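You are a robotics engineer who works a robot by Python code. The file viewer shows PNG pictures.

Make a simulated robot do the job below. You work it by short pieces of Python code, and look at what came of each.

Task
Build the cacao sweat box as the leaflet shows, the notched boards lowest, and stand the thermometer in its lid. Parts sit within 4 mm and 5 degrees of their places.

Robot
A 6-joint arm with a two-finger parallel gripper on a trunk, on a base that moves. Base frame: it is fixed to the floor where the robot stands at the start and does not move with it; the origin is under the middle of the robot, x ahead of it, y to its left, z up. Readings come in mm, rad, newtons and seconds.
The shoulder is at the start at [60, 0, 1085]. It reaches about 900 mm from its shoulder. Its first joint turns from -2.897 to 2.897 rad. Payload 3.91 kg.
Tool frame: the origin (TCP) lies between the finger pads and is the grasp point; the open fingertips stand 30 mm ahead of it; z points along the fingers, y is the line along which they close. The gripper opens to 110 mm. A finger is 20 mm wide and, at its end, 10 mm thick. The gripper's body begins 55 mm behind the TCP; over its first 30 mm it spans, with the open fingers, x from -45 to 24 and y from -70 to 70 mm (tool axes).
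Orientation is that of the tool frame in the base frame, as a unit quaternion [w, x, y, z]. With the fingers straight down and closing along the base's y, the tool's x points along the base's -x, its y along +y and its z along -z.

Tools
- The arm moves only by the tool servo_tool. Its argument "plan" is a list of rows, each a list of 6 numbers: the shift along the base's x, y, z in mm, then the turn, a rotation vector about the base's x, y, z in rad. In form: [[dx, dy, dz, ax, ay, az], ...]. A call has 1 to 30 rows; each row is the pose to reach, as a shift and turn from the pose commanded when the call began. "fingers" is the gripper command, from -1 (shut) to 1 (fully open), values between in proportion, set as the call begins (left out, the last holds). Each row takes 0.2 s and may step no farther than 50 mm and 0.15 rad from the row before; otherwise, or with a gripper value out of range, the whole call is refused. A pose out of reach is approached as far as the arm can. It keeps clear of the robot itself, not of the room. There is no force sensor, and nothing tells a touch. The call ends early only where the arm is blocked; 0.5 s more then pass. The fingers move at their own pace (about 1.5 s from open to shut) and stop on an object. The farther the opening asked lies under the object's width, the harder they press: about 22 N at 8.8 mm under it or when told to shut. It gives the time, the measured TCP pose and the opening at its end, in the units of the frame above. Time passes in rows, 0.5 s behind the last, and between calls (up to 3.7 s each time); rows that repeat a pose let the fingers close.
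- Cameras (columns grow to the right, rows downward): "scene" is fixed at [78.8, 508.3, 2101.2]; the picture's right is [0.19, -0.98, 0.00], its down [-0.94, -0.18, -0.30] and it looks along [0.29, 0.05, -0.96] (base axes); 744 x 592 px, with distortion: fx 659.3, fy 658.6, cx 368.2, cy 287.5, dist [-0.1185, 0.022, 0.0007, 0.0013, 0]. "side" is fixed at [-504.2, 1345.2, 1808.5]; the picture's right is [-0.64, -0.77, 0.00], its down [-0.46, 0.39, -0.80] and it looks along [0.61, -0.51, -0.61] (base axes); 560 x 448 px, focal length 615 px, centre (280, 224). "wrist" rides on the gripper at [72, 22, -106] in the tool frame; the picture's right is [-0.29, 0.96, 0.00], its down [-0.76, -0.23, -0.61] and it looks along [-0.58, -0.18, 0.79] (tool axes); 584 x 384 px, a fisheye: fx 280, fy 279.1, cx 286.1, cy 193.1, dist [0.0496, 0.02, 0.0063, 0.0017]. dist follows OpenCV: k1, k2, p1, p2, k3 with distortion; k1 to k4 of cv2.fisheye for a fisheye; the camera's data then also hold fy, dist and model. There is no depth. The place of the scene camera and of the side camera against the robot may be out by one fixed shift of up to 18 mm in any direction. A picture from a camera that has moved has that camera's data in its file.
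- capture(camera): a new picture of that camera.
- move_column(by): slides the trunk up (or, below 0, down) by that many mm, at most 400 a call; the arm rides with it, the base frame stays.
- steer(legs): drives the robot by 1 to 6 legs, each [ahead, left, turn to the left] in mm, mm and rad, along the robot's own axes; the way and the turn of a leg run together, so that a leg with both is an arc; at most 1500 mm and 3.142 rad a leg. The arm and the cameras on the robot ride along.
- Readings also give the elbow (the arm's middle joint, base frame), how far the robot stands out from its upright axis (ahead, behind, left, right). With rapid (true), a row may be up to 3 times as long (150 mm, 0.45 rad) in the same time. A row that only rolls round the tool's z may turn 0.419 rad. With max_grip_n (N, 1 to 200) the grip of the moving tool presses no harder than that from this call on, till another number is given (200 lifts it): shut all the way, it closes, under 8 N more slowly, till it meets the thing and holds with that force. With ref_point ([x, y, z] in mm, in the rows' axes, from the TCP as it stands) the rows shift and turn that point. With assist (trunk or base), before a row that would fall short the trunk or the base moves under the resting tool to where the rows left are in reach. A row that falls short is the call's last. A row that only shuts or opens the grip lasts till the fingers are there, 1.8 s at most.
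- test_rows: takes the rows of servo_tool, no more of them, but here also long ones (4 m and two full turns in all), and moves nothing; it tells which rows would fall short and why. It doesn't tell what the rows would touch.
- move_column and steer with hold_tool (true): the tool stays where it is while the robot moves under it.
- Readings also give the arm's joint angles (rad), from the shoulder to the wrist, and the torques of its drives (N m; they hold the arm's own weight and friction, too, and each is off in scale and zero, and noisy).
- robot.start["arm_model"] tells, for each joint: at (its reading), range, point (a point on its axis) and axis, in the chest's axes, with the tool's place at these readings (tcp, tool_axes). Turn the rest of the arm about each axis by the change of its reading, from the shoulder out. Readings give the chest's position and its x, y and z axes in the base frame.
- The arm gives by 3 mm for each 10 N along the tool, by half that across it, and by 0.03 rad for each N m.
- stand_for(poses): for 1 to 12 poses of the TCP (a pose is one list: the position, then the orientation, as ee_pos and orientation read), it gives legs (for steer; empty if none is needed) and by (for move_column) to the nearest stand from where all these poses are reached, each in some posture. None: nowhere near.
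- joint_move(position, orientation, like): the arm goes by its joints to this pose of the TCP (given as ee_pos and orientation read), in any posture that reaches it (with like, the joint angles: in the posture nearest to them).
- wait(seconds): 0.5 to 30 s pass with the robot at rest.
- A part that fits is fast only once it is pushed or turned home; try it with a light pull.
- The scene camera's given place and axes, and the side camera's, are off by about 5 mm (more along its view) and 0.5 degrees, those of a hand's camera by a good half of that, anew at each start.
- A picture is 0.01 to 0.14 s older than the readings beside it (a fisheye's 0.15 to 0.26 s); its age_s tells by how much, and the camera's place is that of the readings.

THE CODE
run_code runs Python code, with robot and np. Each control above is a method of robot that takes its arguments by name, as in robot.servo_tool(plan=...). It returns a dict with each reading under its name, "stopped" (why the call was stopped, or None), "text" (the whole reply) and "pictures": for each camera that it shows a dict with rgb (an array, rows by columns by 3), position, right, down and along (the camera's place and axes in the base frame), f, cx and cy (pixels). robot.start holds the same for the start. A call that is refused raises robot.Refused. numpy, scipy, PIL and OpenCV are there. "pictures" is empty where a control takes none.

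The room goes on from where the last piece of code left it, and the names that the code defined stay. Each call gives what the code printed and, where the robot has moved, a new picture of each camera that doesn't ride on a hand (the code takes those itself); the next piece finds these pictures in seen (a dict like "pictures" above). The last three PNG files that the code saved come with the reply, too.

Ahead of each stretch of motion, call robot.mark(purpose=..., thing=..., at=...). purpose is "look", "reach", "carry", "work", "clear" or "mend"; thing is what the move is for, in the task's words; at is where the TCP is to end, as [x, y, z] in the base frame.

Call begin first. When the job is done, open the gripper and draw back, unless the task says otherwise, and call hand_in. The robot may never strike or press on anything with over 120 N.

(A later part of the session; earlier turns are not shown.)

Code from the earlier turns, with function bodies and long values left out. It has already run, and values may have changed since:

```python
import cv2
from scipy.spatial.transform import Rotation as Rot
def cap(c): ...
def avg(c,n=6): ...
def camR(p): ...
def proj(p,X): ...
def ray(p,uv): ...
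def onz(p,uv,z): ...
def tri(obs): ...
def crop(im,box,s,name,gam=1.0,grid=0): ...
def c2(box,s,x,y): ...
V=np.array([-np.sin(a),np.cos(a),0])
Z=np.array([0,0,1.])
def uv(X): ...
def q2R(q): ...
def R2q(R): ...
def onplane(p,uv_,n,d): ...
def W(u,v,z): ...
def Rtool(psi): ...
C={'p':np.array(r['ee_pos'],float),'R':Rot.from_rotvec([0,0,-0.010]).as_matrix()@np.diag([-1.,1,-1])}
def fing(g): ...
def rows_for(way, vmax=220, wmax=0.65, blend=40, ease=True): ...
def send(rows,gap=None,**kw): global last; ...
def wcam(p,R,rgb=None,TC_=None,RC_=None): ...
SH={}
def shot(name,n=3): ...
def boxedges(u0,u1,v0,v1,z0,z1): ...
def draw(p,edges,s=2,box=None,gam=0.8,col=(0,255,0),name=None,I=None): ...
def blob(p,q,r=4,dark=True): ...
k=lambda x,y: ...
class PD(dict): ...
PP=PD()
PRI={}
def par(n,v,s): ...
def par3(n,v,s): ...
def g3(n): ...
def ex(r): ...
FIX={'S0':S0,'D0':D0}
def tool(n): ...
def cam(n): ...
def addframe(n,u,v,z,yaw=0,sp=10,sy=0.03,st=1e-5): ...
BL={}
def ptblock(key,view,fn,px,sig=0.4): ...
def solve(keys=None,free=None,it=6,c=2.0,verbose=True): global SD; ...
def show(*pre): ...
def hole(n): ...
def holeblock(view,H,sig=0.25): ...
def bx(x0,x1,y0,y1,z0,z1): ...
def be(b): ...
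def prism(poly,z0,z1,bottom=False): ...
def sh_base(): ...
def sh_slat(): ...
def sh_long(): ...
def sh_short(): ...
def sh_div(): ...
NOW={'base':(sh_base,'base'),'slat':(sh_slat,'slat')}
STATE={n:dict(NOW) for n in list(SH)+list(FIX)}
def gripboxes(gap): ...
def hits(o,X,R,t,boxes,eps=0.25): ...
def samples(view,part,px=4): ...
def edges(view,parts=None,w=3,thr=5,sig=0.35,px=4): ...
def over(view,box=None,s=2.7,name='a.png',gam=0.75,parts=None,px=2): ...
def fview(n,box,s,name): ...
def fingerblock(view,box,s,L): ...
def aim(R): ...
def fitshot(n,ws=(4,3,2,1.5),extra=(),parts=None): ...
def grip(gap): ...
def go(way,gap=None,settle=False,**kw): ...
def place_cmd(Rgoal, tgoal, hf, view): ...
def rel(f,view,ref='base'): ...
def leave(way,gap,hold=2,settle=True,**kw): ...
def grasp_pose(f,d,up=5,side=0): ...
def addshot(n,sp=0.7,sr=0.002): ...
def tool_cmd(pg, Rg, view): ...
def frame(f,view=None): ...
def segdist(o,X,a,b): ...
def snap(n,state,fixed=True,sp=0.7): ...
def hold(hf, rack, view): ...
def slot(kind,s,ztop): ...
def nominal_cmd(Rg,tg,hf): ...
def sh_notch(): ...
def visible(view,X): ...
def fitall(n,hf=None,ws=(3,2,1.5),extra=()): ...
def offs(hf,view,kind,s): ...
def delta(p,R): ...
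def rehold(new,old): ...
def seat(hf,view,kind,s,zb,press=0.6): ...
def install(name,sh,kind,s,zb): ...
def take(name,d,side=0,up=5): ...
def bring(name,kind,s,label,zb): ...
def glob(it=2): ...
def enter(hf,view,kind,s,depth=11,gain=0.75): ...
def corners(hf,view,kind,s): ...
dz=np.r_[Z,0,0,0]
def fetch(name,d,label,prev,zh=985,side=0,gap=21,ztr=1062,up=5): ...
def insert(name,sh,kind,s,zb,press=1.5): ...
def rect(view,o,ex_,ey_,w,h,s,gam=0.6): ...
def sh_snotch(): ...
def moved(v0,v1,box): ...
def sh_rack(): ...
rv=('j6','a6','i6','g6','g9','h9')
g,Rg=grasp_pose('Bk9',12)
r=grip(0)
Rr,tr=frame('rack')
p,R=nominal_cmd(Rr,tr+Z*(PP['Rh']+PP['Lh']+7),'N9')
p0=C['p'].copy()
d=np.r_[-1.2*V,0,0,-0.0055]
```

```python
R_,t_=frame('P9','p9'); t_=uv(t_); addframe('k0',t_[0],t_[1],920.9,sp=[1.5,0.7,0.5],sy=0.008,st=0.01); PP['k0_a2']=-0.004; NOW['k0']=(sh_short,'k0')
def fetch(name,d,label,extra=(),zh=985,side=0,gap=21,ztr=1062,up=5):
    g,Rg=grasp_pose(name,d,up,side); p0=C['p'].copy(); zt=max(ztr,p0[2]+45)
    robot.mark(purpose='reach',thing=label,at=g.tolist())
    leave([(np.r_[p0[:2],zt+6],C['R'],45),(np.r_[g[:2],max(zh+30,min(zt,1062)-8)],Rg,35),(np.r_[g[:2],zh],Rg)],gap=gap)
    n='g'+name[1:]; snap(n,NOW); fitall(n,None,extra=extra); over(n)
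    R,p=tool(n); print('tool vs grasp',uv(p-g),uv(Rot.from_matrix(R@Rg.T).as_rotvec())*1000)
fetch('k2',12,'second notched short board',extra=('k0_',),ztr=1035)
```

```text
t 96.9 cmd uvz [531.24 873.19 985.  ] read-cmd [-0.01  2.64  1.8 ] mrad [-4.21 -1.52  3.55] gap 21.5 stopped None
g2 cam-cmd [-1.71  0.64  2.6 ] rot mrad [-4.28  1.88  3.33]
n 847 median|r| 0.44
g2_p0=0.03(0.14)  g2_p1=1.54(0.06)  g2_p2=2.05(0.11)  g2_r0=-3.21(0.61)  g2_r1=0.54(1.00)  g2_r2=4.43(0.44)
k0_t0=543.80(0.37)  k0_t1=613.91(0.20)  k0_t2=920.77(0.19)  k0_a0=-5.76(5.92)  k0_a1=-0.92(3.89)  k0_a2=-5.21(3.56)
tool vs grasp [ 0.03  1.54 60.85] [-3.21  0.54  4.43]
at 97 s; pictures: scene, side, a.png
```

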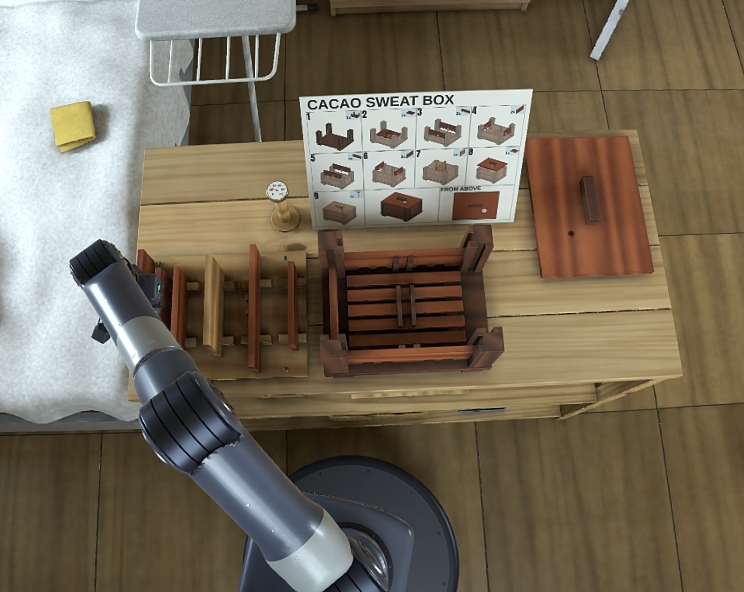

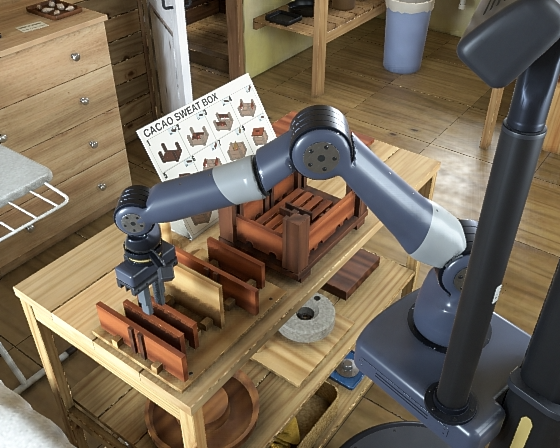

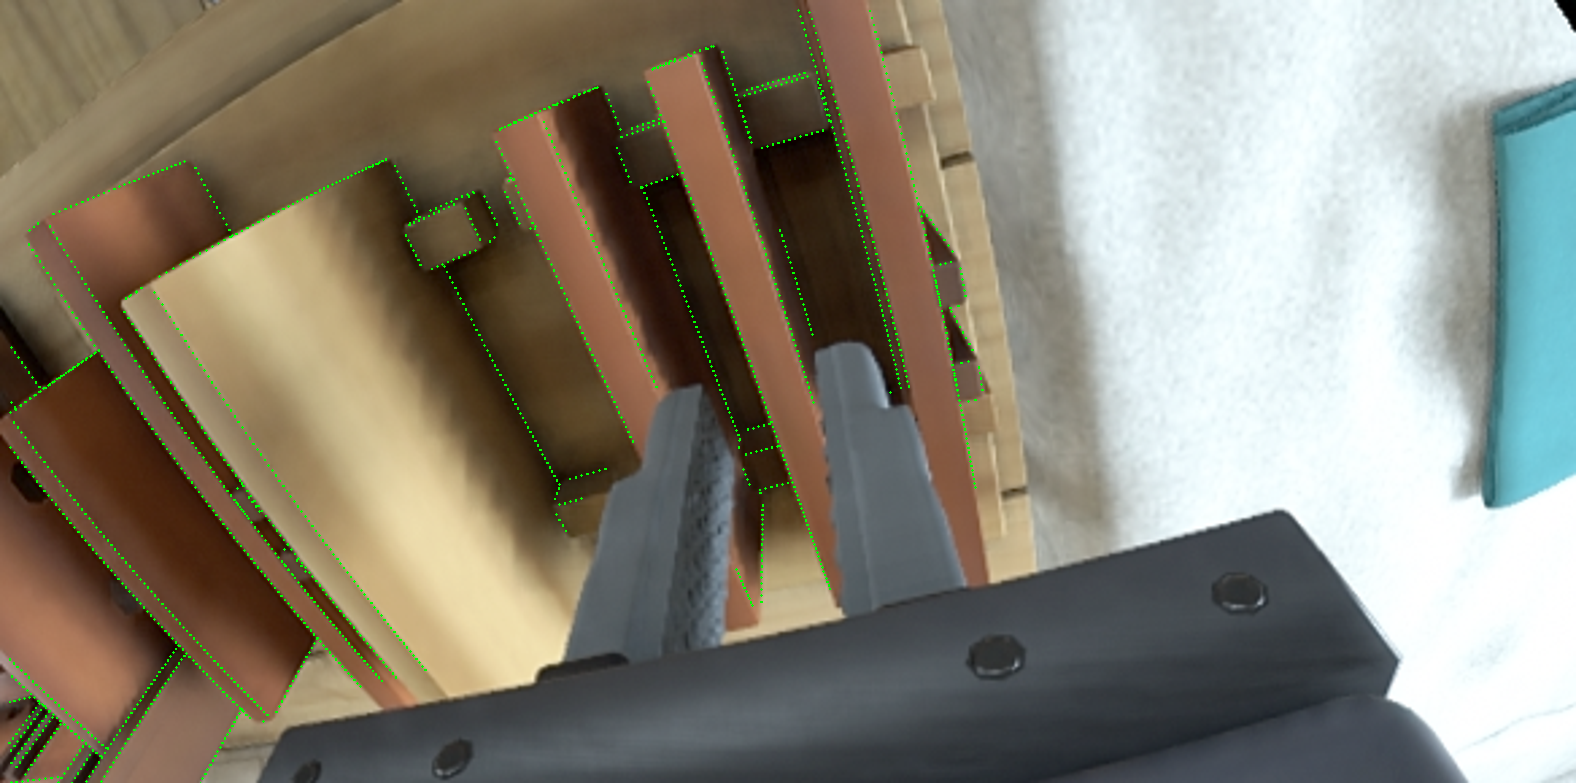

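```python
take('k2',12)
sh=bring('k2','short',-1,'second notched short board',0)
over('a2'); over('a2D',(270,80,400,230),8,'c.png',px=2)
```

```text
t 98.3 cmd uvz [531.21 871.65 924.15] read-cmd [0.2  0.13 1.05] mrad [ 1.    2.06 -2.18] gap 21.5 stopped None
t 98.8 cmd uvz [531.21 871.65 924.15] read-cmd [-0.09  0.2   0.75] mrad [1.23 4.04 1.8 ] gap 11.3 stopped None
h2 cam-cmd [-3.38 -0.07  3.12] rot mrad [-0.23  3.07  0.72]
n 478 median|r| 0.55
h2_p0=-1.20(0.08)  h2_p1=-0.47(0.04)  h2_p2=0.79(0.09)  h2_r0=0.65(0.68)  h2_r1=3.60(1.12)  h2_r2=0.30(0.42)
H2 [13.23  2.05 -3.71] [-4.49 -4.26  4.13]
t 104.1 cmd uvz [ 513.74  262.09 1097.45] read-cmd [-0.82  2.27  0.15] mrad [ 0.22 -2.28  0.99] gap 11.2 stopped None
a2 cam-cmd [-2.66  2.92  1.34] rot mrad [-0.26  1.47  2.24]
n 837 median|r| 0.4
a2_p0=-0.48(0.21)  a2_p1=0.60(0.16)  a2_p2=-0.36(0.28)  a2_r0=-1.58(0.87)  a2_r1=0.55(0.99)  a2_r2=2.76(0.48)
H2_t0=13.07(0.31)  H2_t1=0.10(0.12)  H2_t2=-4.34(0.39)  H2_a0=1.59(1.93)  H2_a1=-5.37(6.83)  H2_a2=1.61(1.93)
bottom corners (along, across, above floor): [ -0.61   0.38 147.14] [ -0.61   1.08 147.23] mrad [ 0.01 -0.55  4.37]
at 104 s; pictures: scene, side, a.png, c.png
```

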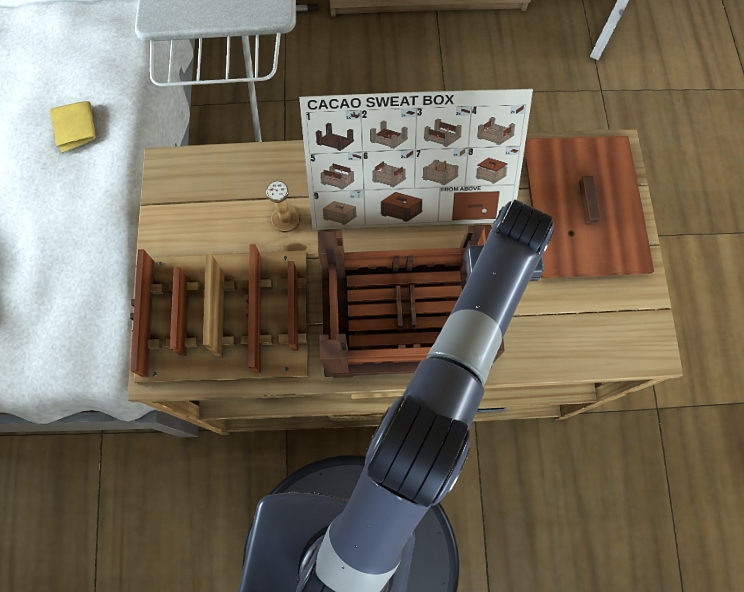

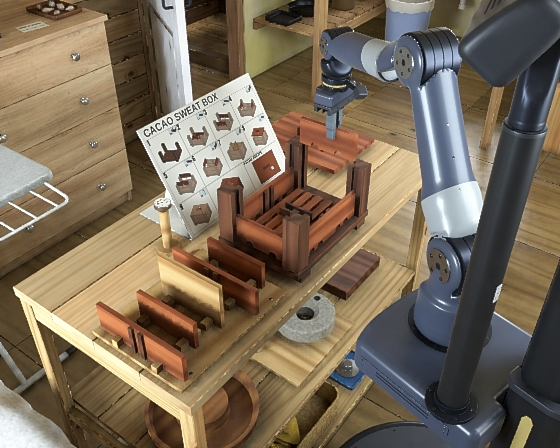

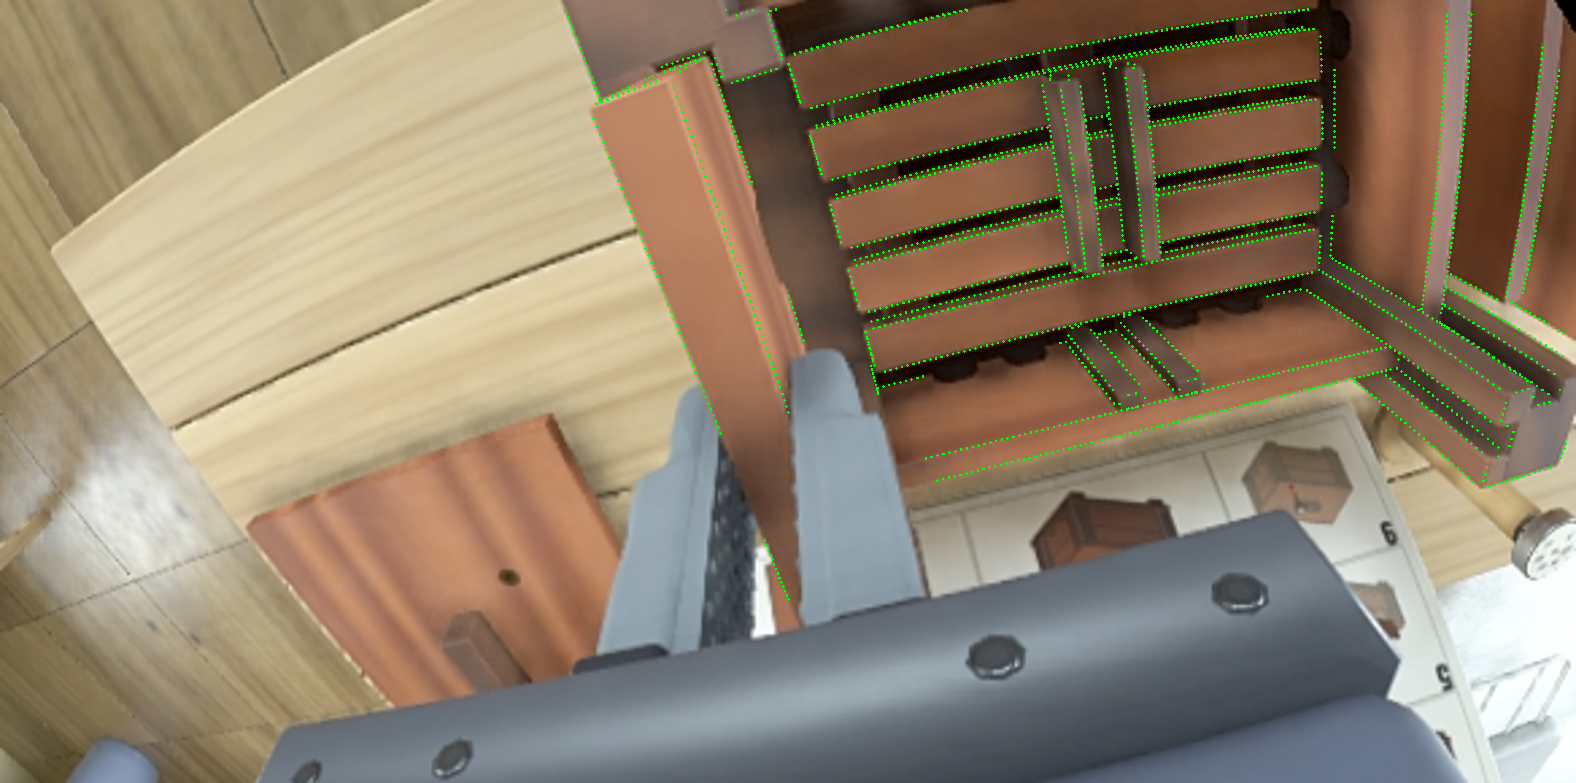

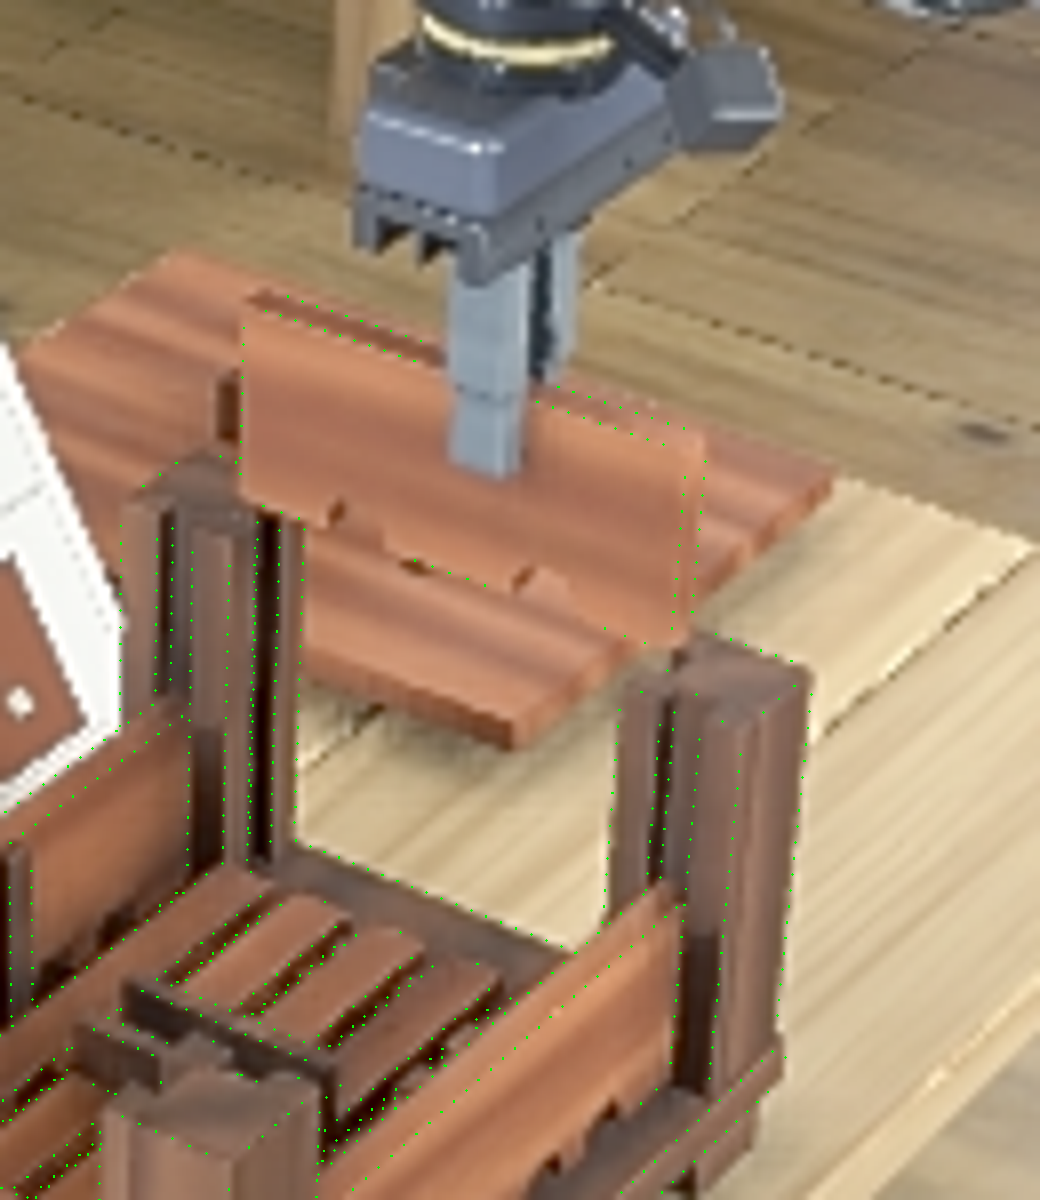

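```python
insert('k2',sh,'short',-1,0,press=1.0)
c=corners('J2','j2','short',-1); assert abs(c[:,2].mean())<3
install('k2',sh_snotch,'short',-1,0)
fetch('k7',33,'first plain long board',extra=('Bk2',))
```

```text
correction [ 0.48 -0.51 -3.  ] [-0.01  0.28 -3.28]
t 105.8 cmd uvz [ 514.22  261.58 1079.45] read-cmd [-0.18  0.56  0.35] mrad [ 0.23 -2.55  4.26] gap 11.2 stopped None
i2 cam-cmd [-2.87  1.25  2.82] rot mrad [-1.62 -1.69  5.88]
n 869 median|r| 0.46
i2_p0=-0.16(0.19)  i2_p1=0.56(0.15)  i2_p2=0.59(0.27)  i2_r0=-0.97(0.88)  i2_r1=-0.72(0.95)  i2_r2=6.22(0.46)
I2_t0=12.83(0.59)  I2_t1=0.13(0.13)  I2_t2=-4.33(0.48)  I2_a0=1.66(1.96)  I2_a1=-6.56(7.65)  I2_a2=2.08(2.04)
bottom corners (along, across, above floor): [  0.1   -0.14 129.94] [  0.1    0.67 130.38] mrad [ 0.7  -2.74  5.02]
to go [   0.09   -0.15 -131.12] [-0.69  2.74 -5.02]
t 108.1 cmd uvz [514.28 261.5  948.33] read-cmd [-0.57  1.86  2.17] mrad [-1.11 -1.97  5.07] gap 11.2 stopped None
j2 cam-cmd [-1.8   2.1   3.84] rot mrad [-2.15 -0.31  4.5 ]
n 845 median|r| 0.49
j2_p0=-0.04(0.04)  j2_p1=1.03(0.03)  j2_p2=1.73(0.09)  j2_r0=-0.40(0.51)  j2_r1=-1.94(0.38)  j2_r2=7.20(0.35)
J2_t0=12.84(1.00)  J2_t1=-0.03(0.14)  J2_t2=-2.72(0.70)  J2_a0=4.45(2.89)  J2_a1=-9.16(15.62)  J2_a2=3.69(2.63)
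bottom corners (along, across, above floor): [0.45 0.3  1.38] [0.44 1.04 2.18] mrad [ 3.65 -4.92  4.6 ]
[[0.35, -21.0, 0.84, -8.33, 0.21, 0.05, -0.01], [0.45, -20.88, 0.87, -8.71, 0.16, -0.06, -0.01], [0.87, -18.69, 0.64, -4.91, 0.11, -0.13, 0.01]]
t 113.1 cmd uvz [509.79 688.2  985.  ] read-cmd [-0.98  2.26 -0.5 ] mrad [-1.52  4.2  -1.75] gap 21.2 stopped None
g7 cam-cmd [-2.28  2.82 -0.3 ] rot mrad [-2.62  4.98 -0.7 ]
n 1237 median|r| 0.49
g7_p0=0.02(0.07)  g7_p1=2.22(0.05)  g7_p2=-0.85(0.05)  g7_r0=-2.23(0.27)  g7_r1=5.14(0.67)  g7_r2=-0.02(0.22)
Bk2_t0=-0.00(1.20)  Bk2_t1=-134.81(0.32)  Bk2_t2=70.12(0.46)  Bk2_a0=2.51(6.92)  Bk2_a1=0.78(7.35)  Bk2_a2=2.08(5.86)
tool vs grasp [ 0.02  2.22 58.29] [-2.23  5.14 -0.02]
at 113 s; pictures: scene, side, a.png
```

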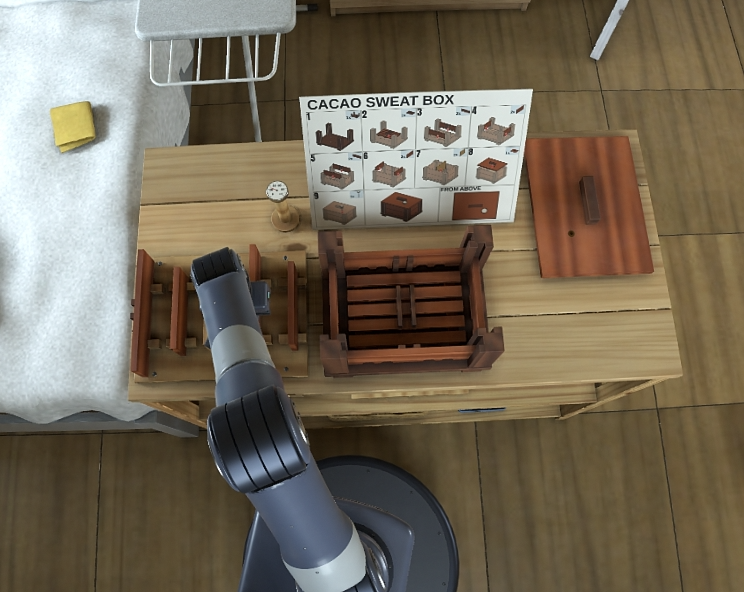

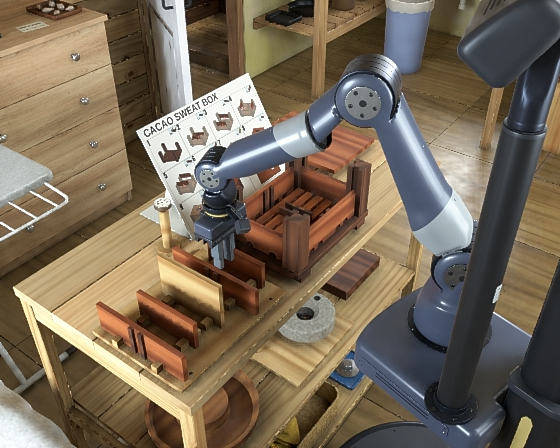

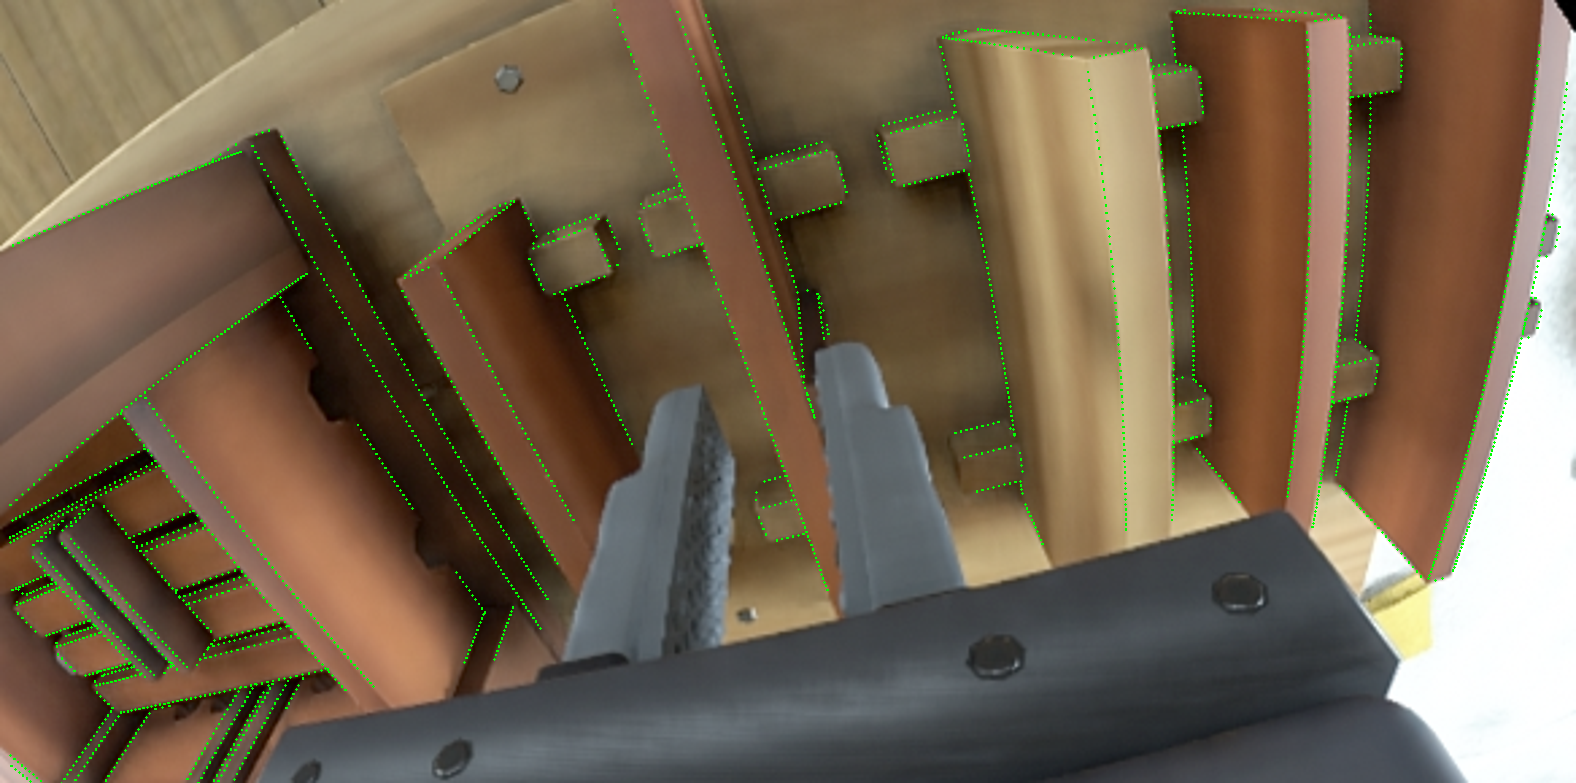

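```python
def take(name,d,side=0,up=5,gain=0.45):
    n='g'+name[1:]; g,Rg=grasp_pose(name,d,up,side); p,R=tool_cmd(g,Rg,n); z0=C['p'][2]
    p=g+(p-g)*gain; R=ex(Rot.from_matrix(R@Rg.T).as_rotvec()*gain)@Rg
    go([(np.r_[p[:2],z0-12],R,10),(p,R)],vmax=130)
    r=grip(0); assert 9.5<r['finger_gap']<13.5
    h='h'+name[1:]; snap(h,NOW,fixed=False); fitshot(h,(3,2,1.5),parts=[q for q in NOW if q!=name]); hold('H'+name[1:],name,h)
take('k7',33)
sh=bring('k7','long',1,'first plain long board',70)
glob(1); offs('H7','a7','long',1)
over('a7'); over('a7D',(205,100,320,210),10,'c.png',px=1)
```

```text
t 114.4 cmd uvz [509.78 687.2  926.24] read-cmd [0.08 0.75 0.96] mrad [-5.44 -1.19  0.22] gap 21.2 stopped None
t 115.2 cmd uvz [509.78 687.2  926.24] read-cmd [2.22 0.66 0.46] mrad [-5.44 -1.19 -1.77] gap 11.6 stopped None
h7 cam-cmd [-0.53  1.11  1.5 ] rot mrad [-4.27  2.16 -2.27]
n 832 median|r| 0.59
h7_p0=0.22(0.03)  h7_p1=0.07(0.05)  h7_p2=-0.12(0.04)  h7_r0=-4.41(0.32)  h7_r1=0.48(0.53)  h7_r2=0.39(0.21)
H7 [32.78  0.94 -5.31] [ 6.46  1.33 -0.4 ]
t 120.4 cmd uvz [ 622.14  364.1  1098.96] read-cmd [0.26 3.59 0.44] mrad [-4.47 -2.48  3.38] gap 11.6 stopped None
a7 cam-cmd [-1.98  2.11  1.93] rot mrad [-2.86 -0.34  5.76]
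n 728 median|r| 0.42
a7_p0=0.54(0.26)  a7_p1=0.95(0.28)  a7_p2=0.24(0.27)  a7_r0=-4.73(1.22)  a7_r1=-0.09(1.22)  a7_r2=4.38(0.68)
H7_t0=33.09(0.39)  H7_t1=-0.06(0.13)  H7_t2=-6.22(0.40)  H7_a0=4.42(1.92)  H7_a1=0.62(5.71)  H7_a2=0.72(1.64)
bottom corners (along, across, above floor): [  0.96  -0.77 147.85] [  0.95   0.46 146.88] mrad [4.32 4.04 5.09]
n 74027 median|r| 0.42
10s
bottom corners (along, across, above floor): [  0.95  -0.68 147.79] [  0.94   0.46 146.62] mrad [4.34 4.88 4.72]
at 120 s; pictures: scene, side, a.png, c.png
```

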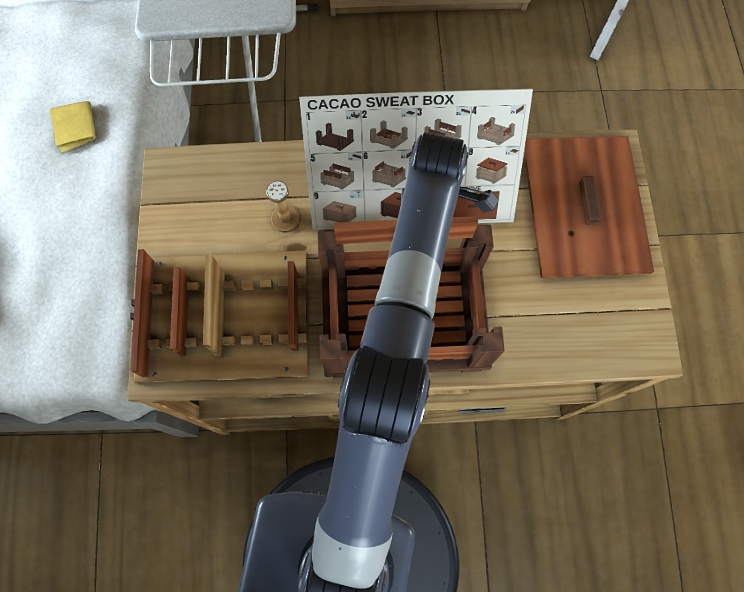

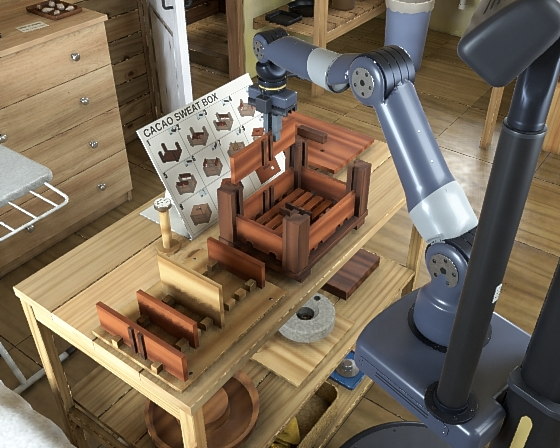

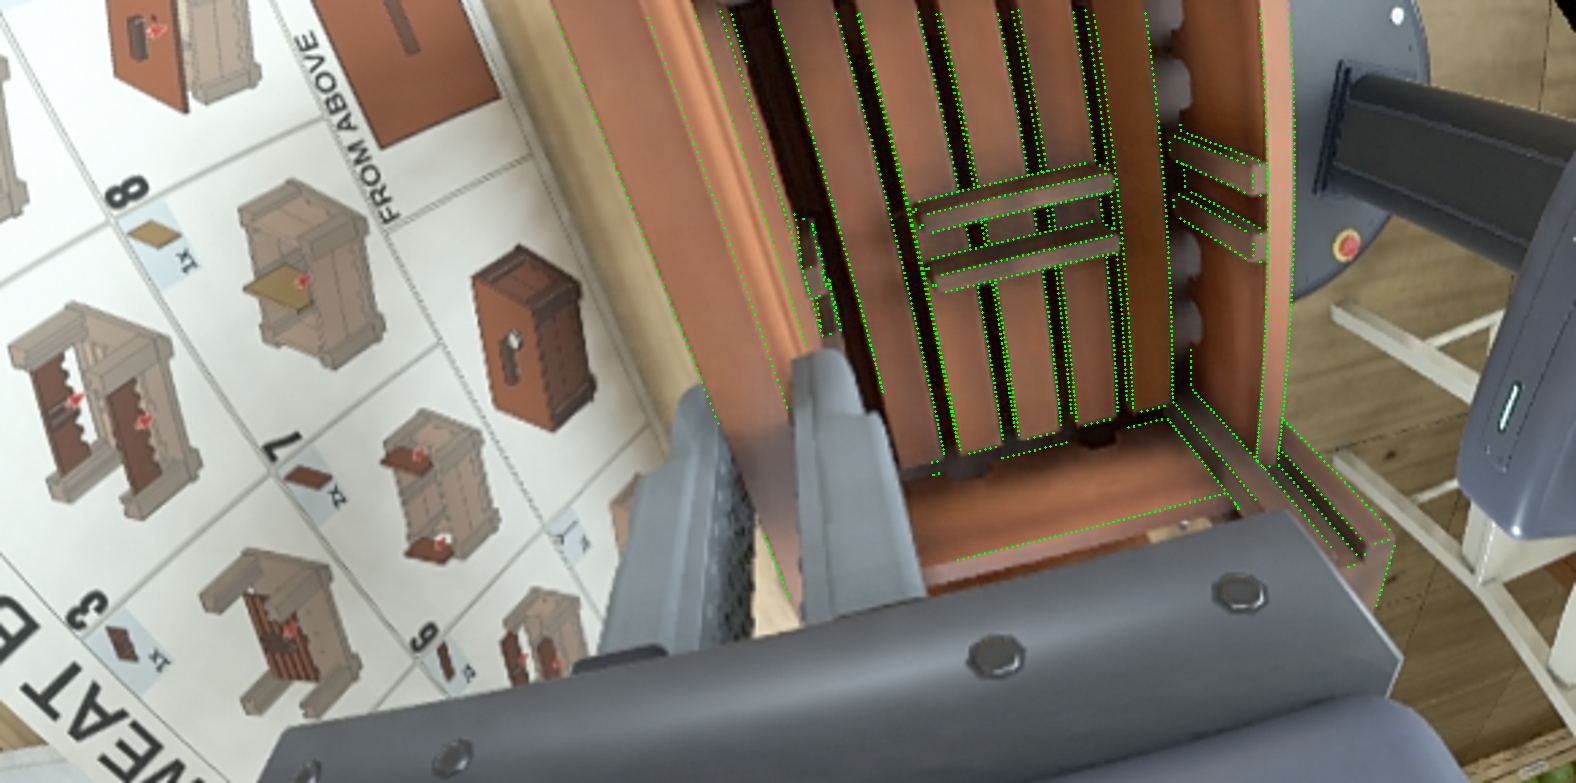

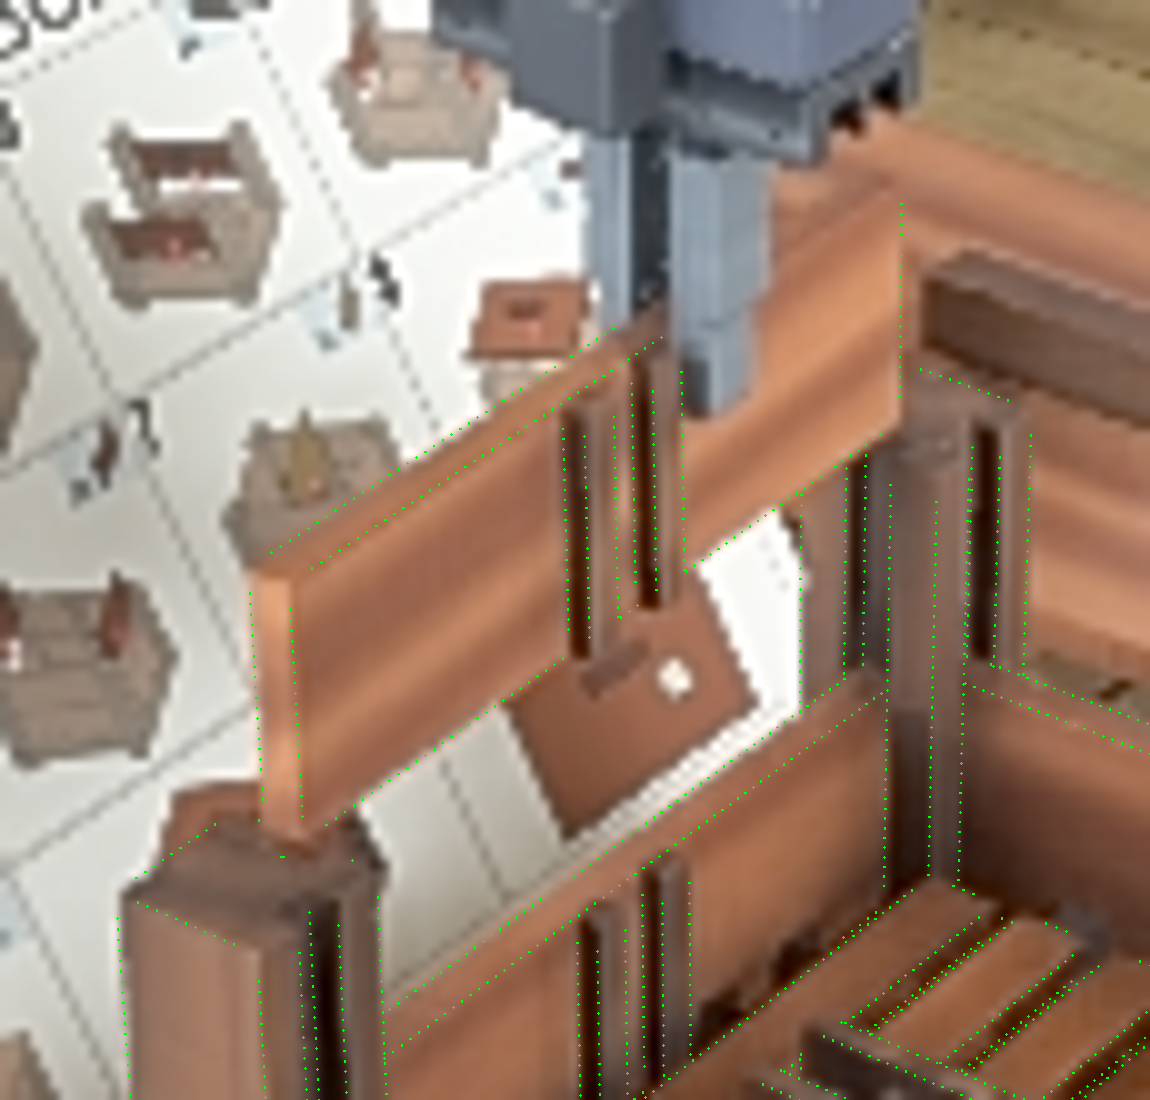

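```python
insert('k7',sh,'long',1,70,press=0.7)
c=corners('J7','j7','long',1); assert abs(c[:,2].mean()-70)<3
install('k7',sh_long,'long',1,70)
fetch('k1',33,'second plain long board',extra=('Bk7',))
```

```text
correction [-0.4  -0.89 -3.21] [ 2.43 -2.61 -3.54]
t 122.0 cmd uvz [ 621.74  363.21 1080.75] read-cmd [ 0.86 -0.39  1.35] mrad [0.62 3.53 1.31] gap 11.6 stopped None
i7 cam-cmd [-0.21 -1.13 -0.12] rot mrad [0.72 3.07 0.25]
n 773 median|r| 0.37
i7_p0=-0.01(0.22)  i7_p1=0.12(0.26)  i7_p2=0.08(0.26)  i7_r0=1.59(1.20)  i7_r1=4.04(1.20)  i7_r2=-1.04(0.61)
I7_t0=32.82(0.55)  I7_t1=-0.18(0.14)  I7_t2=-6.50(0.48)  I7_a0=5.08(1.92)  I7_a1=-2.44(6.96)  I7_a2=2.85(1.75)
bottom corners (along, across, above floor): [ -0.13   0.61 127.87] [ -0.14   0.26 129.74] mrad [ 6.51 -7.79 -1.41]
to go [ -0.01   0.73 -59.25] [-7.81 -6.48  1.41]
t 123.5 cmd uvz [ 621.74  363.65 1021.51] read-cmd [-0.45  1.02  1.99] mrad [1.83 2.13 0.44] gap 11.6 stopped None
j7 cam-cmd [-0.23  0.3   1.77] rot mrad [2.65 2.2  1.43]
n 913 median|r| 0.4
j7_p0=0.56(0.12)  j7_p1=-0.02(0.14)  j7_p2=0.79(0.21)  j7_r0=3.14(0.85)  j7_r1=3.67(1.05)  j7_r2=-1.11(0.42)
J7_t0=32.81(0.89)  J7_t1=-0.25(0.15)  J7_t2=-7.25(0.55)  J7_a0=5.28(3.98)  J7_a1=-7.94(7.91)  J7_a2=5.27(2.08)
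bottom corners (along, across, above floor): [ 0.3 -0.7 68.2] [ 0.29 -0.26 70.64] mrad [  2.42 -10.16   1.81]
[[1.18, -23.15, 0.59, -9.96, 0.25, 0.18, -0.05], [0.96, -24.04, 0.63, -8.99, 0.24, 0.11, -0.04], [0.99, -23.39, 0.61, -8.37, 0.19, 0.25, -0.05]]
t 128.7 cmd uvz [510.48 909.75 985.  ] read-cmd [-0.27  0.39  1.6 ] mrad [0.23 1.99 1.73] gap 21.7 stopped None
g1 cam-cmd [-1.93  0.73  2.1 ] rot mrad [1.07 5.53 1.13]
n 555 median|r| 0.5
g1_p0=-0.76(0.20)  g1_p1=0.48(0.08)  g1_p2=0.43(0.16)  g1_r0=1.49(0.70)  g1_r1=4.47(1.28)  g1_r2=1.35(0.53)
Bk7_t0=94.77(0.35)  Bk7_t1=-0.12(0.77)  Bk7_t2=140.12(0.71)  Bk7_a0=2.86(7.46)  Bk7_a1=-1.21(8.93)  Bk7_a2=-0.85(3.68)
tool vs grasp [-0.76  0.48 59.06] [1.49 4.47 1.35]
at 129 s; pictures: scene, side, a.png
```

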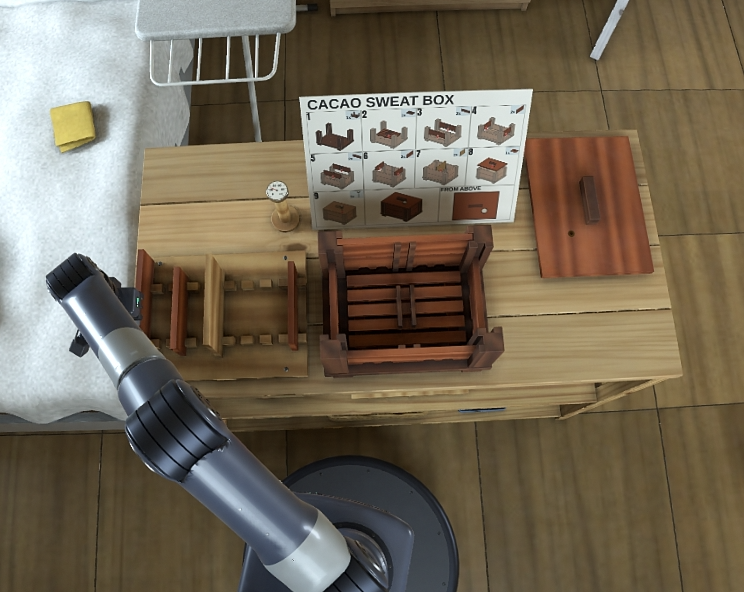

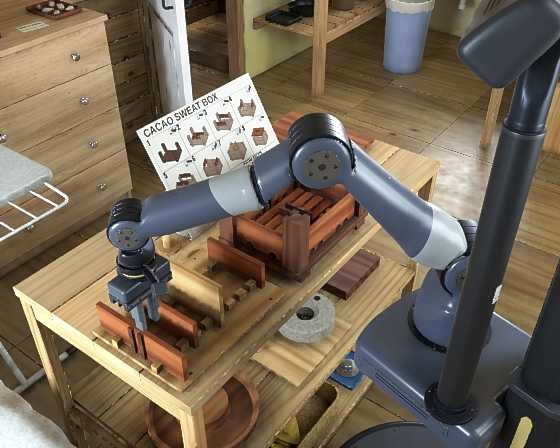

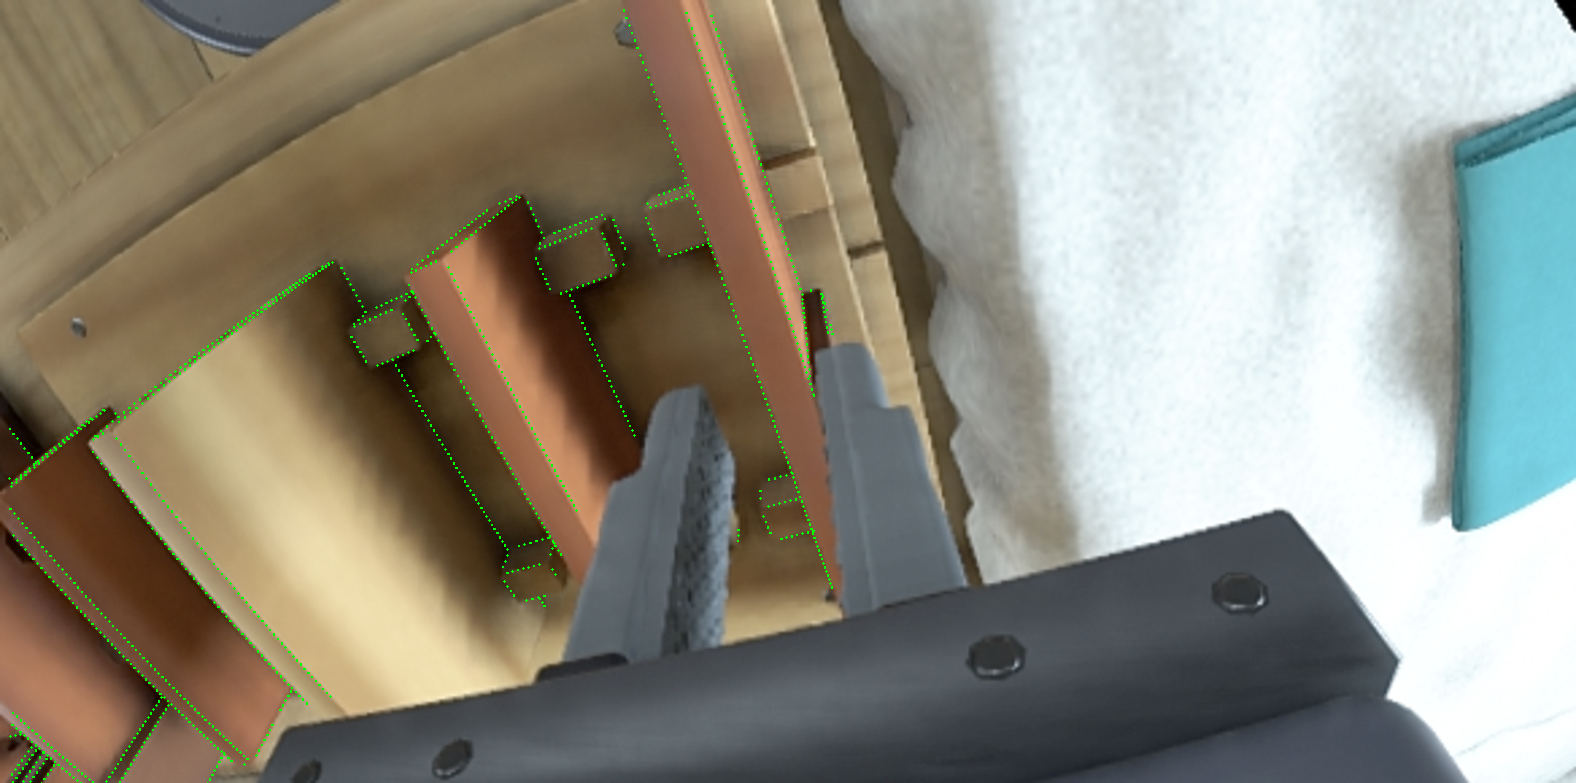

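```python
take('k1',33)
sh=bring('k1','long',-1,'second plain long board',70)
over('a1'); over('a1S',(310,290,520,390),7,'b.png',px=1)
```

```text
t 130.1 cmd uvz [510.82 909.54 926.18] read-cmd [-0.15  3.47  0.12] mrad [ 0.2  -1.96  2.11] gap 21.7 stopped None
t 130.7 cmd uvz [510.82 909.54 926.18] read-cmd [-0.31  3.2   0.22] mrad [ 0.2  -1.96  2.11] gap 11.7 stopped None
h1 cam-cmd [-1.66  2.17  2.28] rot mrad [-0.43 -1.96  1.07]
n 223 median|r| 0.34
h1_p0=-0.29(0.13)  h1_p1=0.72(0.14)  h1_p2=0.47(0.19)  h1_r0=-2.04(1.11)  h1_r1=-1.57(1.50)  h1_r2=2.09(0.56)
H1 [32.93 -0.54 -5.39] [ 5.51  4.73 -1.49]
t 135.7 cmd uvz [ 432.52  430.4  1099.03] read-cmd [ 0.09 -0.02  0.37] mrad [2.25 3.14 8.07] gap 11.6 stopped None
a1 cam-cmd [-2.37  0.88  0.32] rot mrad [4.9  6.7  7.52]
n 755 median|r| 0.44
a1_p0=-0.52(0.21)  a1_p1=-1.79(0.25)  a1_p2=-0.74(0.17)  a1_r0=3.44(1.02)  a1_r1=3.48(0.98)  a1_r2=6.73(0.68)
H1_t0=32.74(0.43)  H1_t1=-0.03(0.13)  H1_t2=-5.96(0.47)  H1_a0=-2.49(2.01)  H1_a1=-6.19(6.20)  H1_a2=2.43(1.53)
bottom corners (along, across, above floor): [  2.11  -1.86 145.76] [  2.1    0.35 147.56] mrad [-5.95 -7.5   9.18]
at 136 s; pictures: scene, side, a.png, b.png
```

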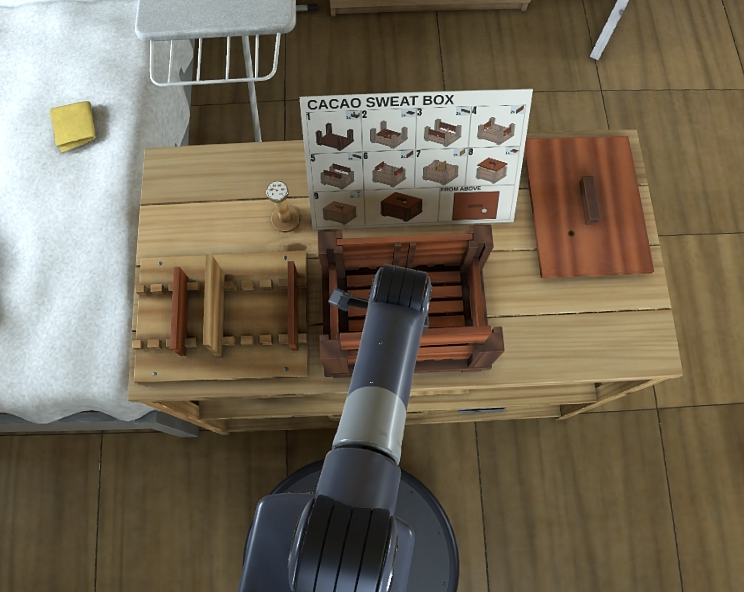

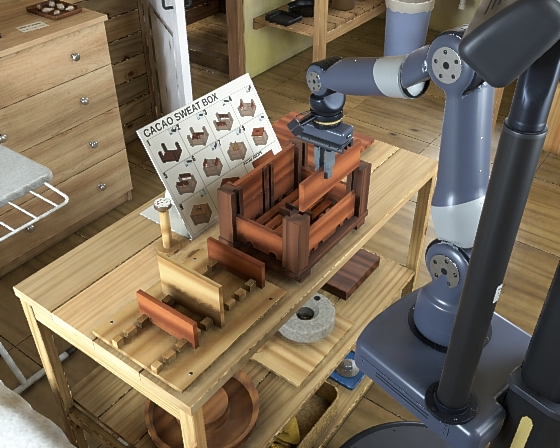

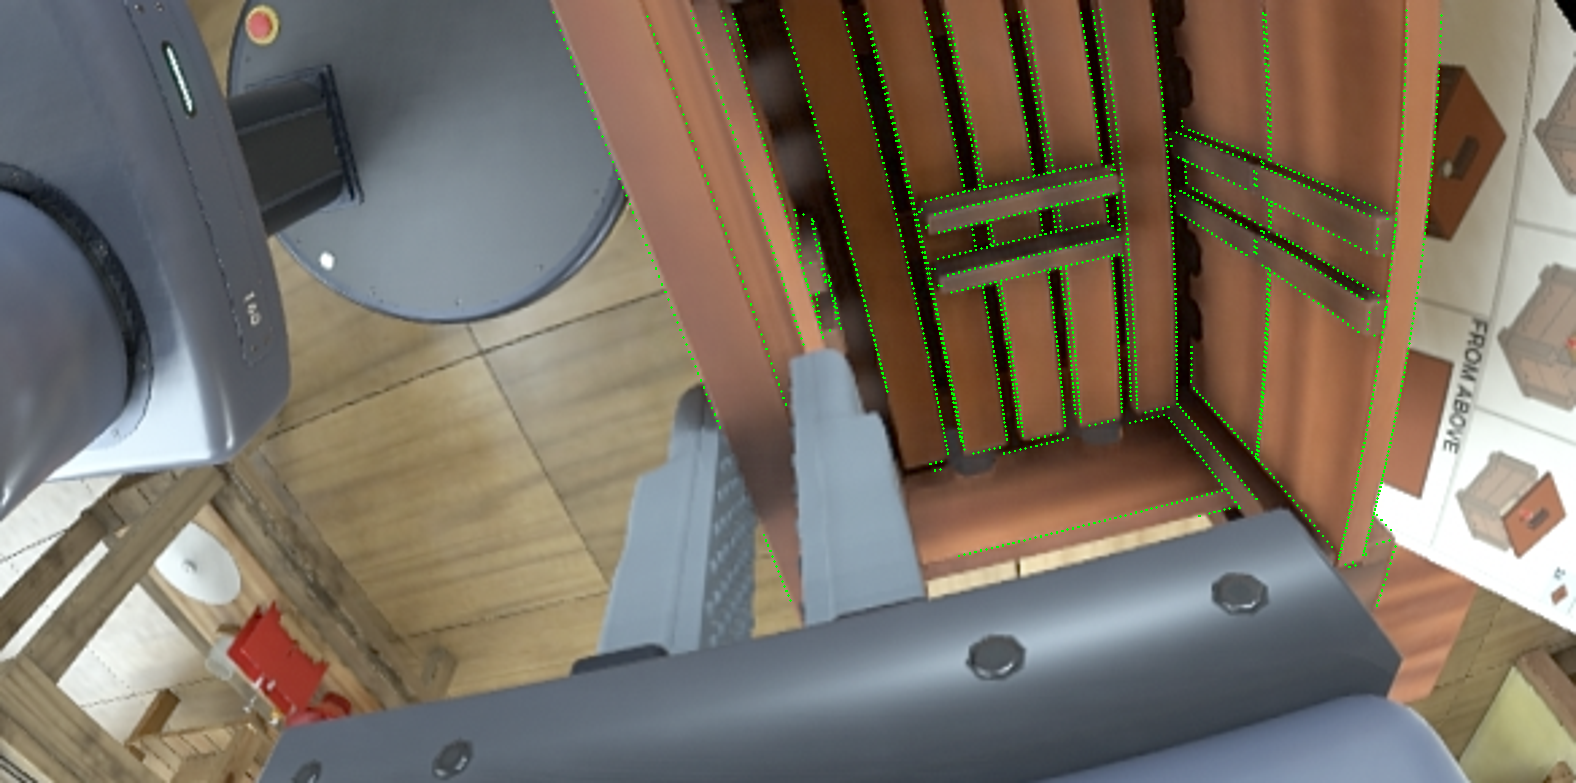

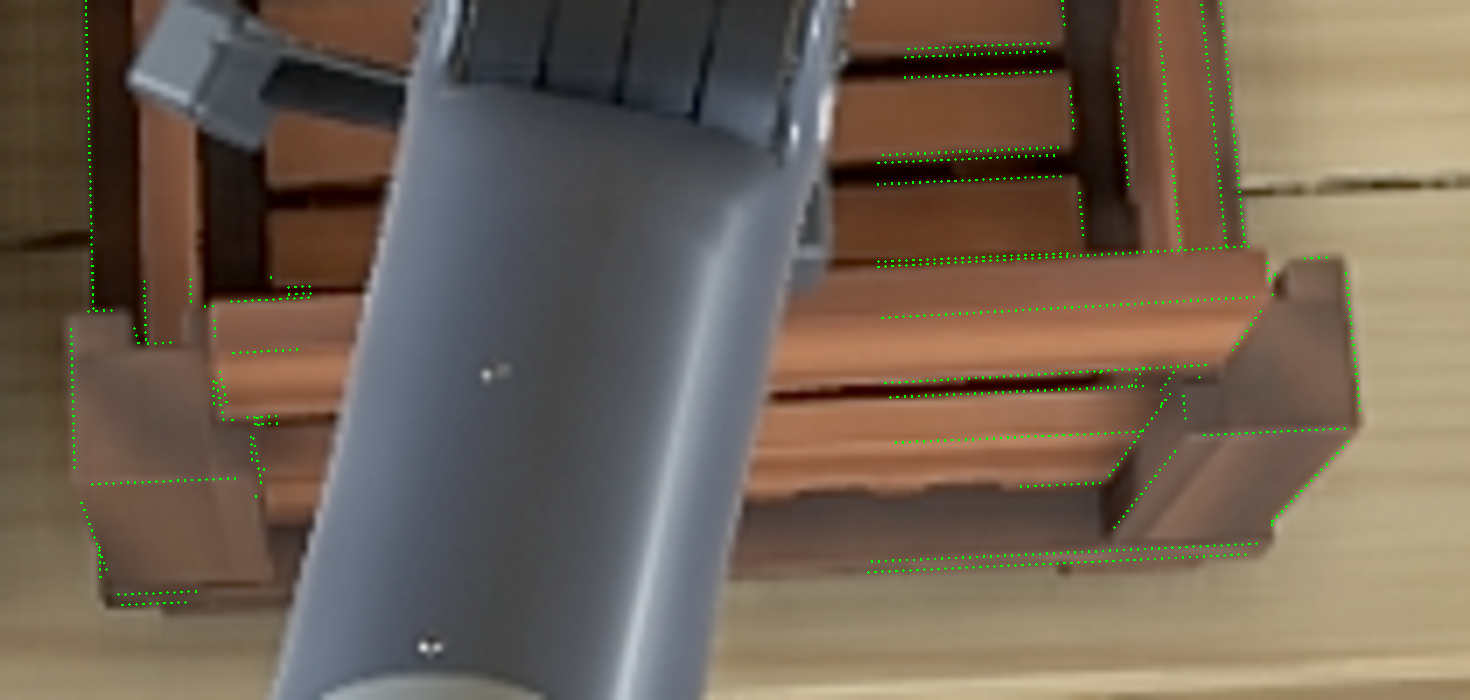

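```python
def align(i,name,sh,kind,s,gain=0.85,h=4):
    hf,view='H'+i,'a'+i
    Rg,tg=slot(kind,s,PP['BH']+PP['Lh']+h); Rh,th=frame(hf,view); bh=th-Rh[:,2]*PP['Lh']; bg=tg-Rg[:,2]*PP['Lh']
    a=Rg.T@Rot.from_matrix(Rg@Rh.T).as_rotvec(); dR=ex(Rg@(a*[0.4,0.4,gain])); e=bg-bh; e[:2]*=gain
    d=delta(bh+e+dR@(SH[view]['p']-bh),dR@SH[view]['R']); print('correction',uv(d[:3]),uv(d[3:])*1000)
    send([d,d,d])
    for kk in [q for q in BL if q[1] in(view,view+'S',view+'D')]: del BL[kk]
    snap(view,dict(NOW,**{name:(sh,hf)})); fitall(view,hf); offs(hf,view,kind,s)
align('1','k1',sh,'long',-1)
```

```text
correction [ 0.74  1.55 -2.48] [ 2.99 -2.39 -7.8 ]
t 136.4 cmd uvz [ 433.26  431.95 1096.55] read-cmd [-0.28 -0.84  0.25] mrad [ 1.75  2.35 -1.29] gap 11.6 stopped None
a1 cam-cmd [-2.29  0.68  1.42] rot mrad [ 2.46  4.15 -0.66]
n 761 median|r| 0.47
a1_p0=-0.72(0.20)  a1_p1=-1.47(0.25)  a1_p2=-1.02(0.17)  a1_r0=1.78(1.02)  a1_r1=0.59(0.98)  a1_r2=2.41(0.67)
H1_t0=32.68(0.43)  H1_t1=-0.06(0.13)  H1_t2=-6.01(0.47)  H1_a0=-2.30(2.01)  H1_a1=-2.35(6.07)  H1_a2=1.11(1.50)
bottom corners (along, across, above floor): [ -0.2    0.27 143.54] [ -0.2   -0.77 144.09] mrad [-0.55 -2.29 -4.3 ]
at 136 s; pictures: scene, side
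```

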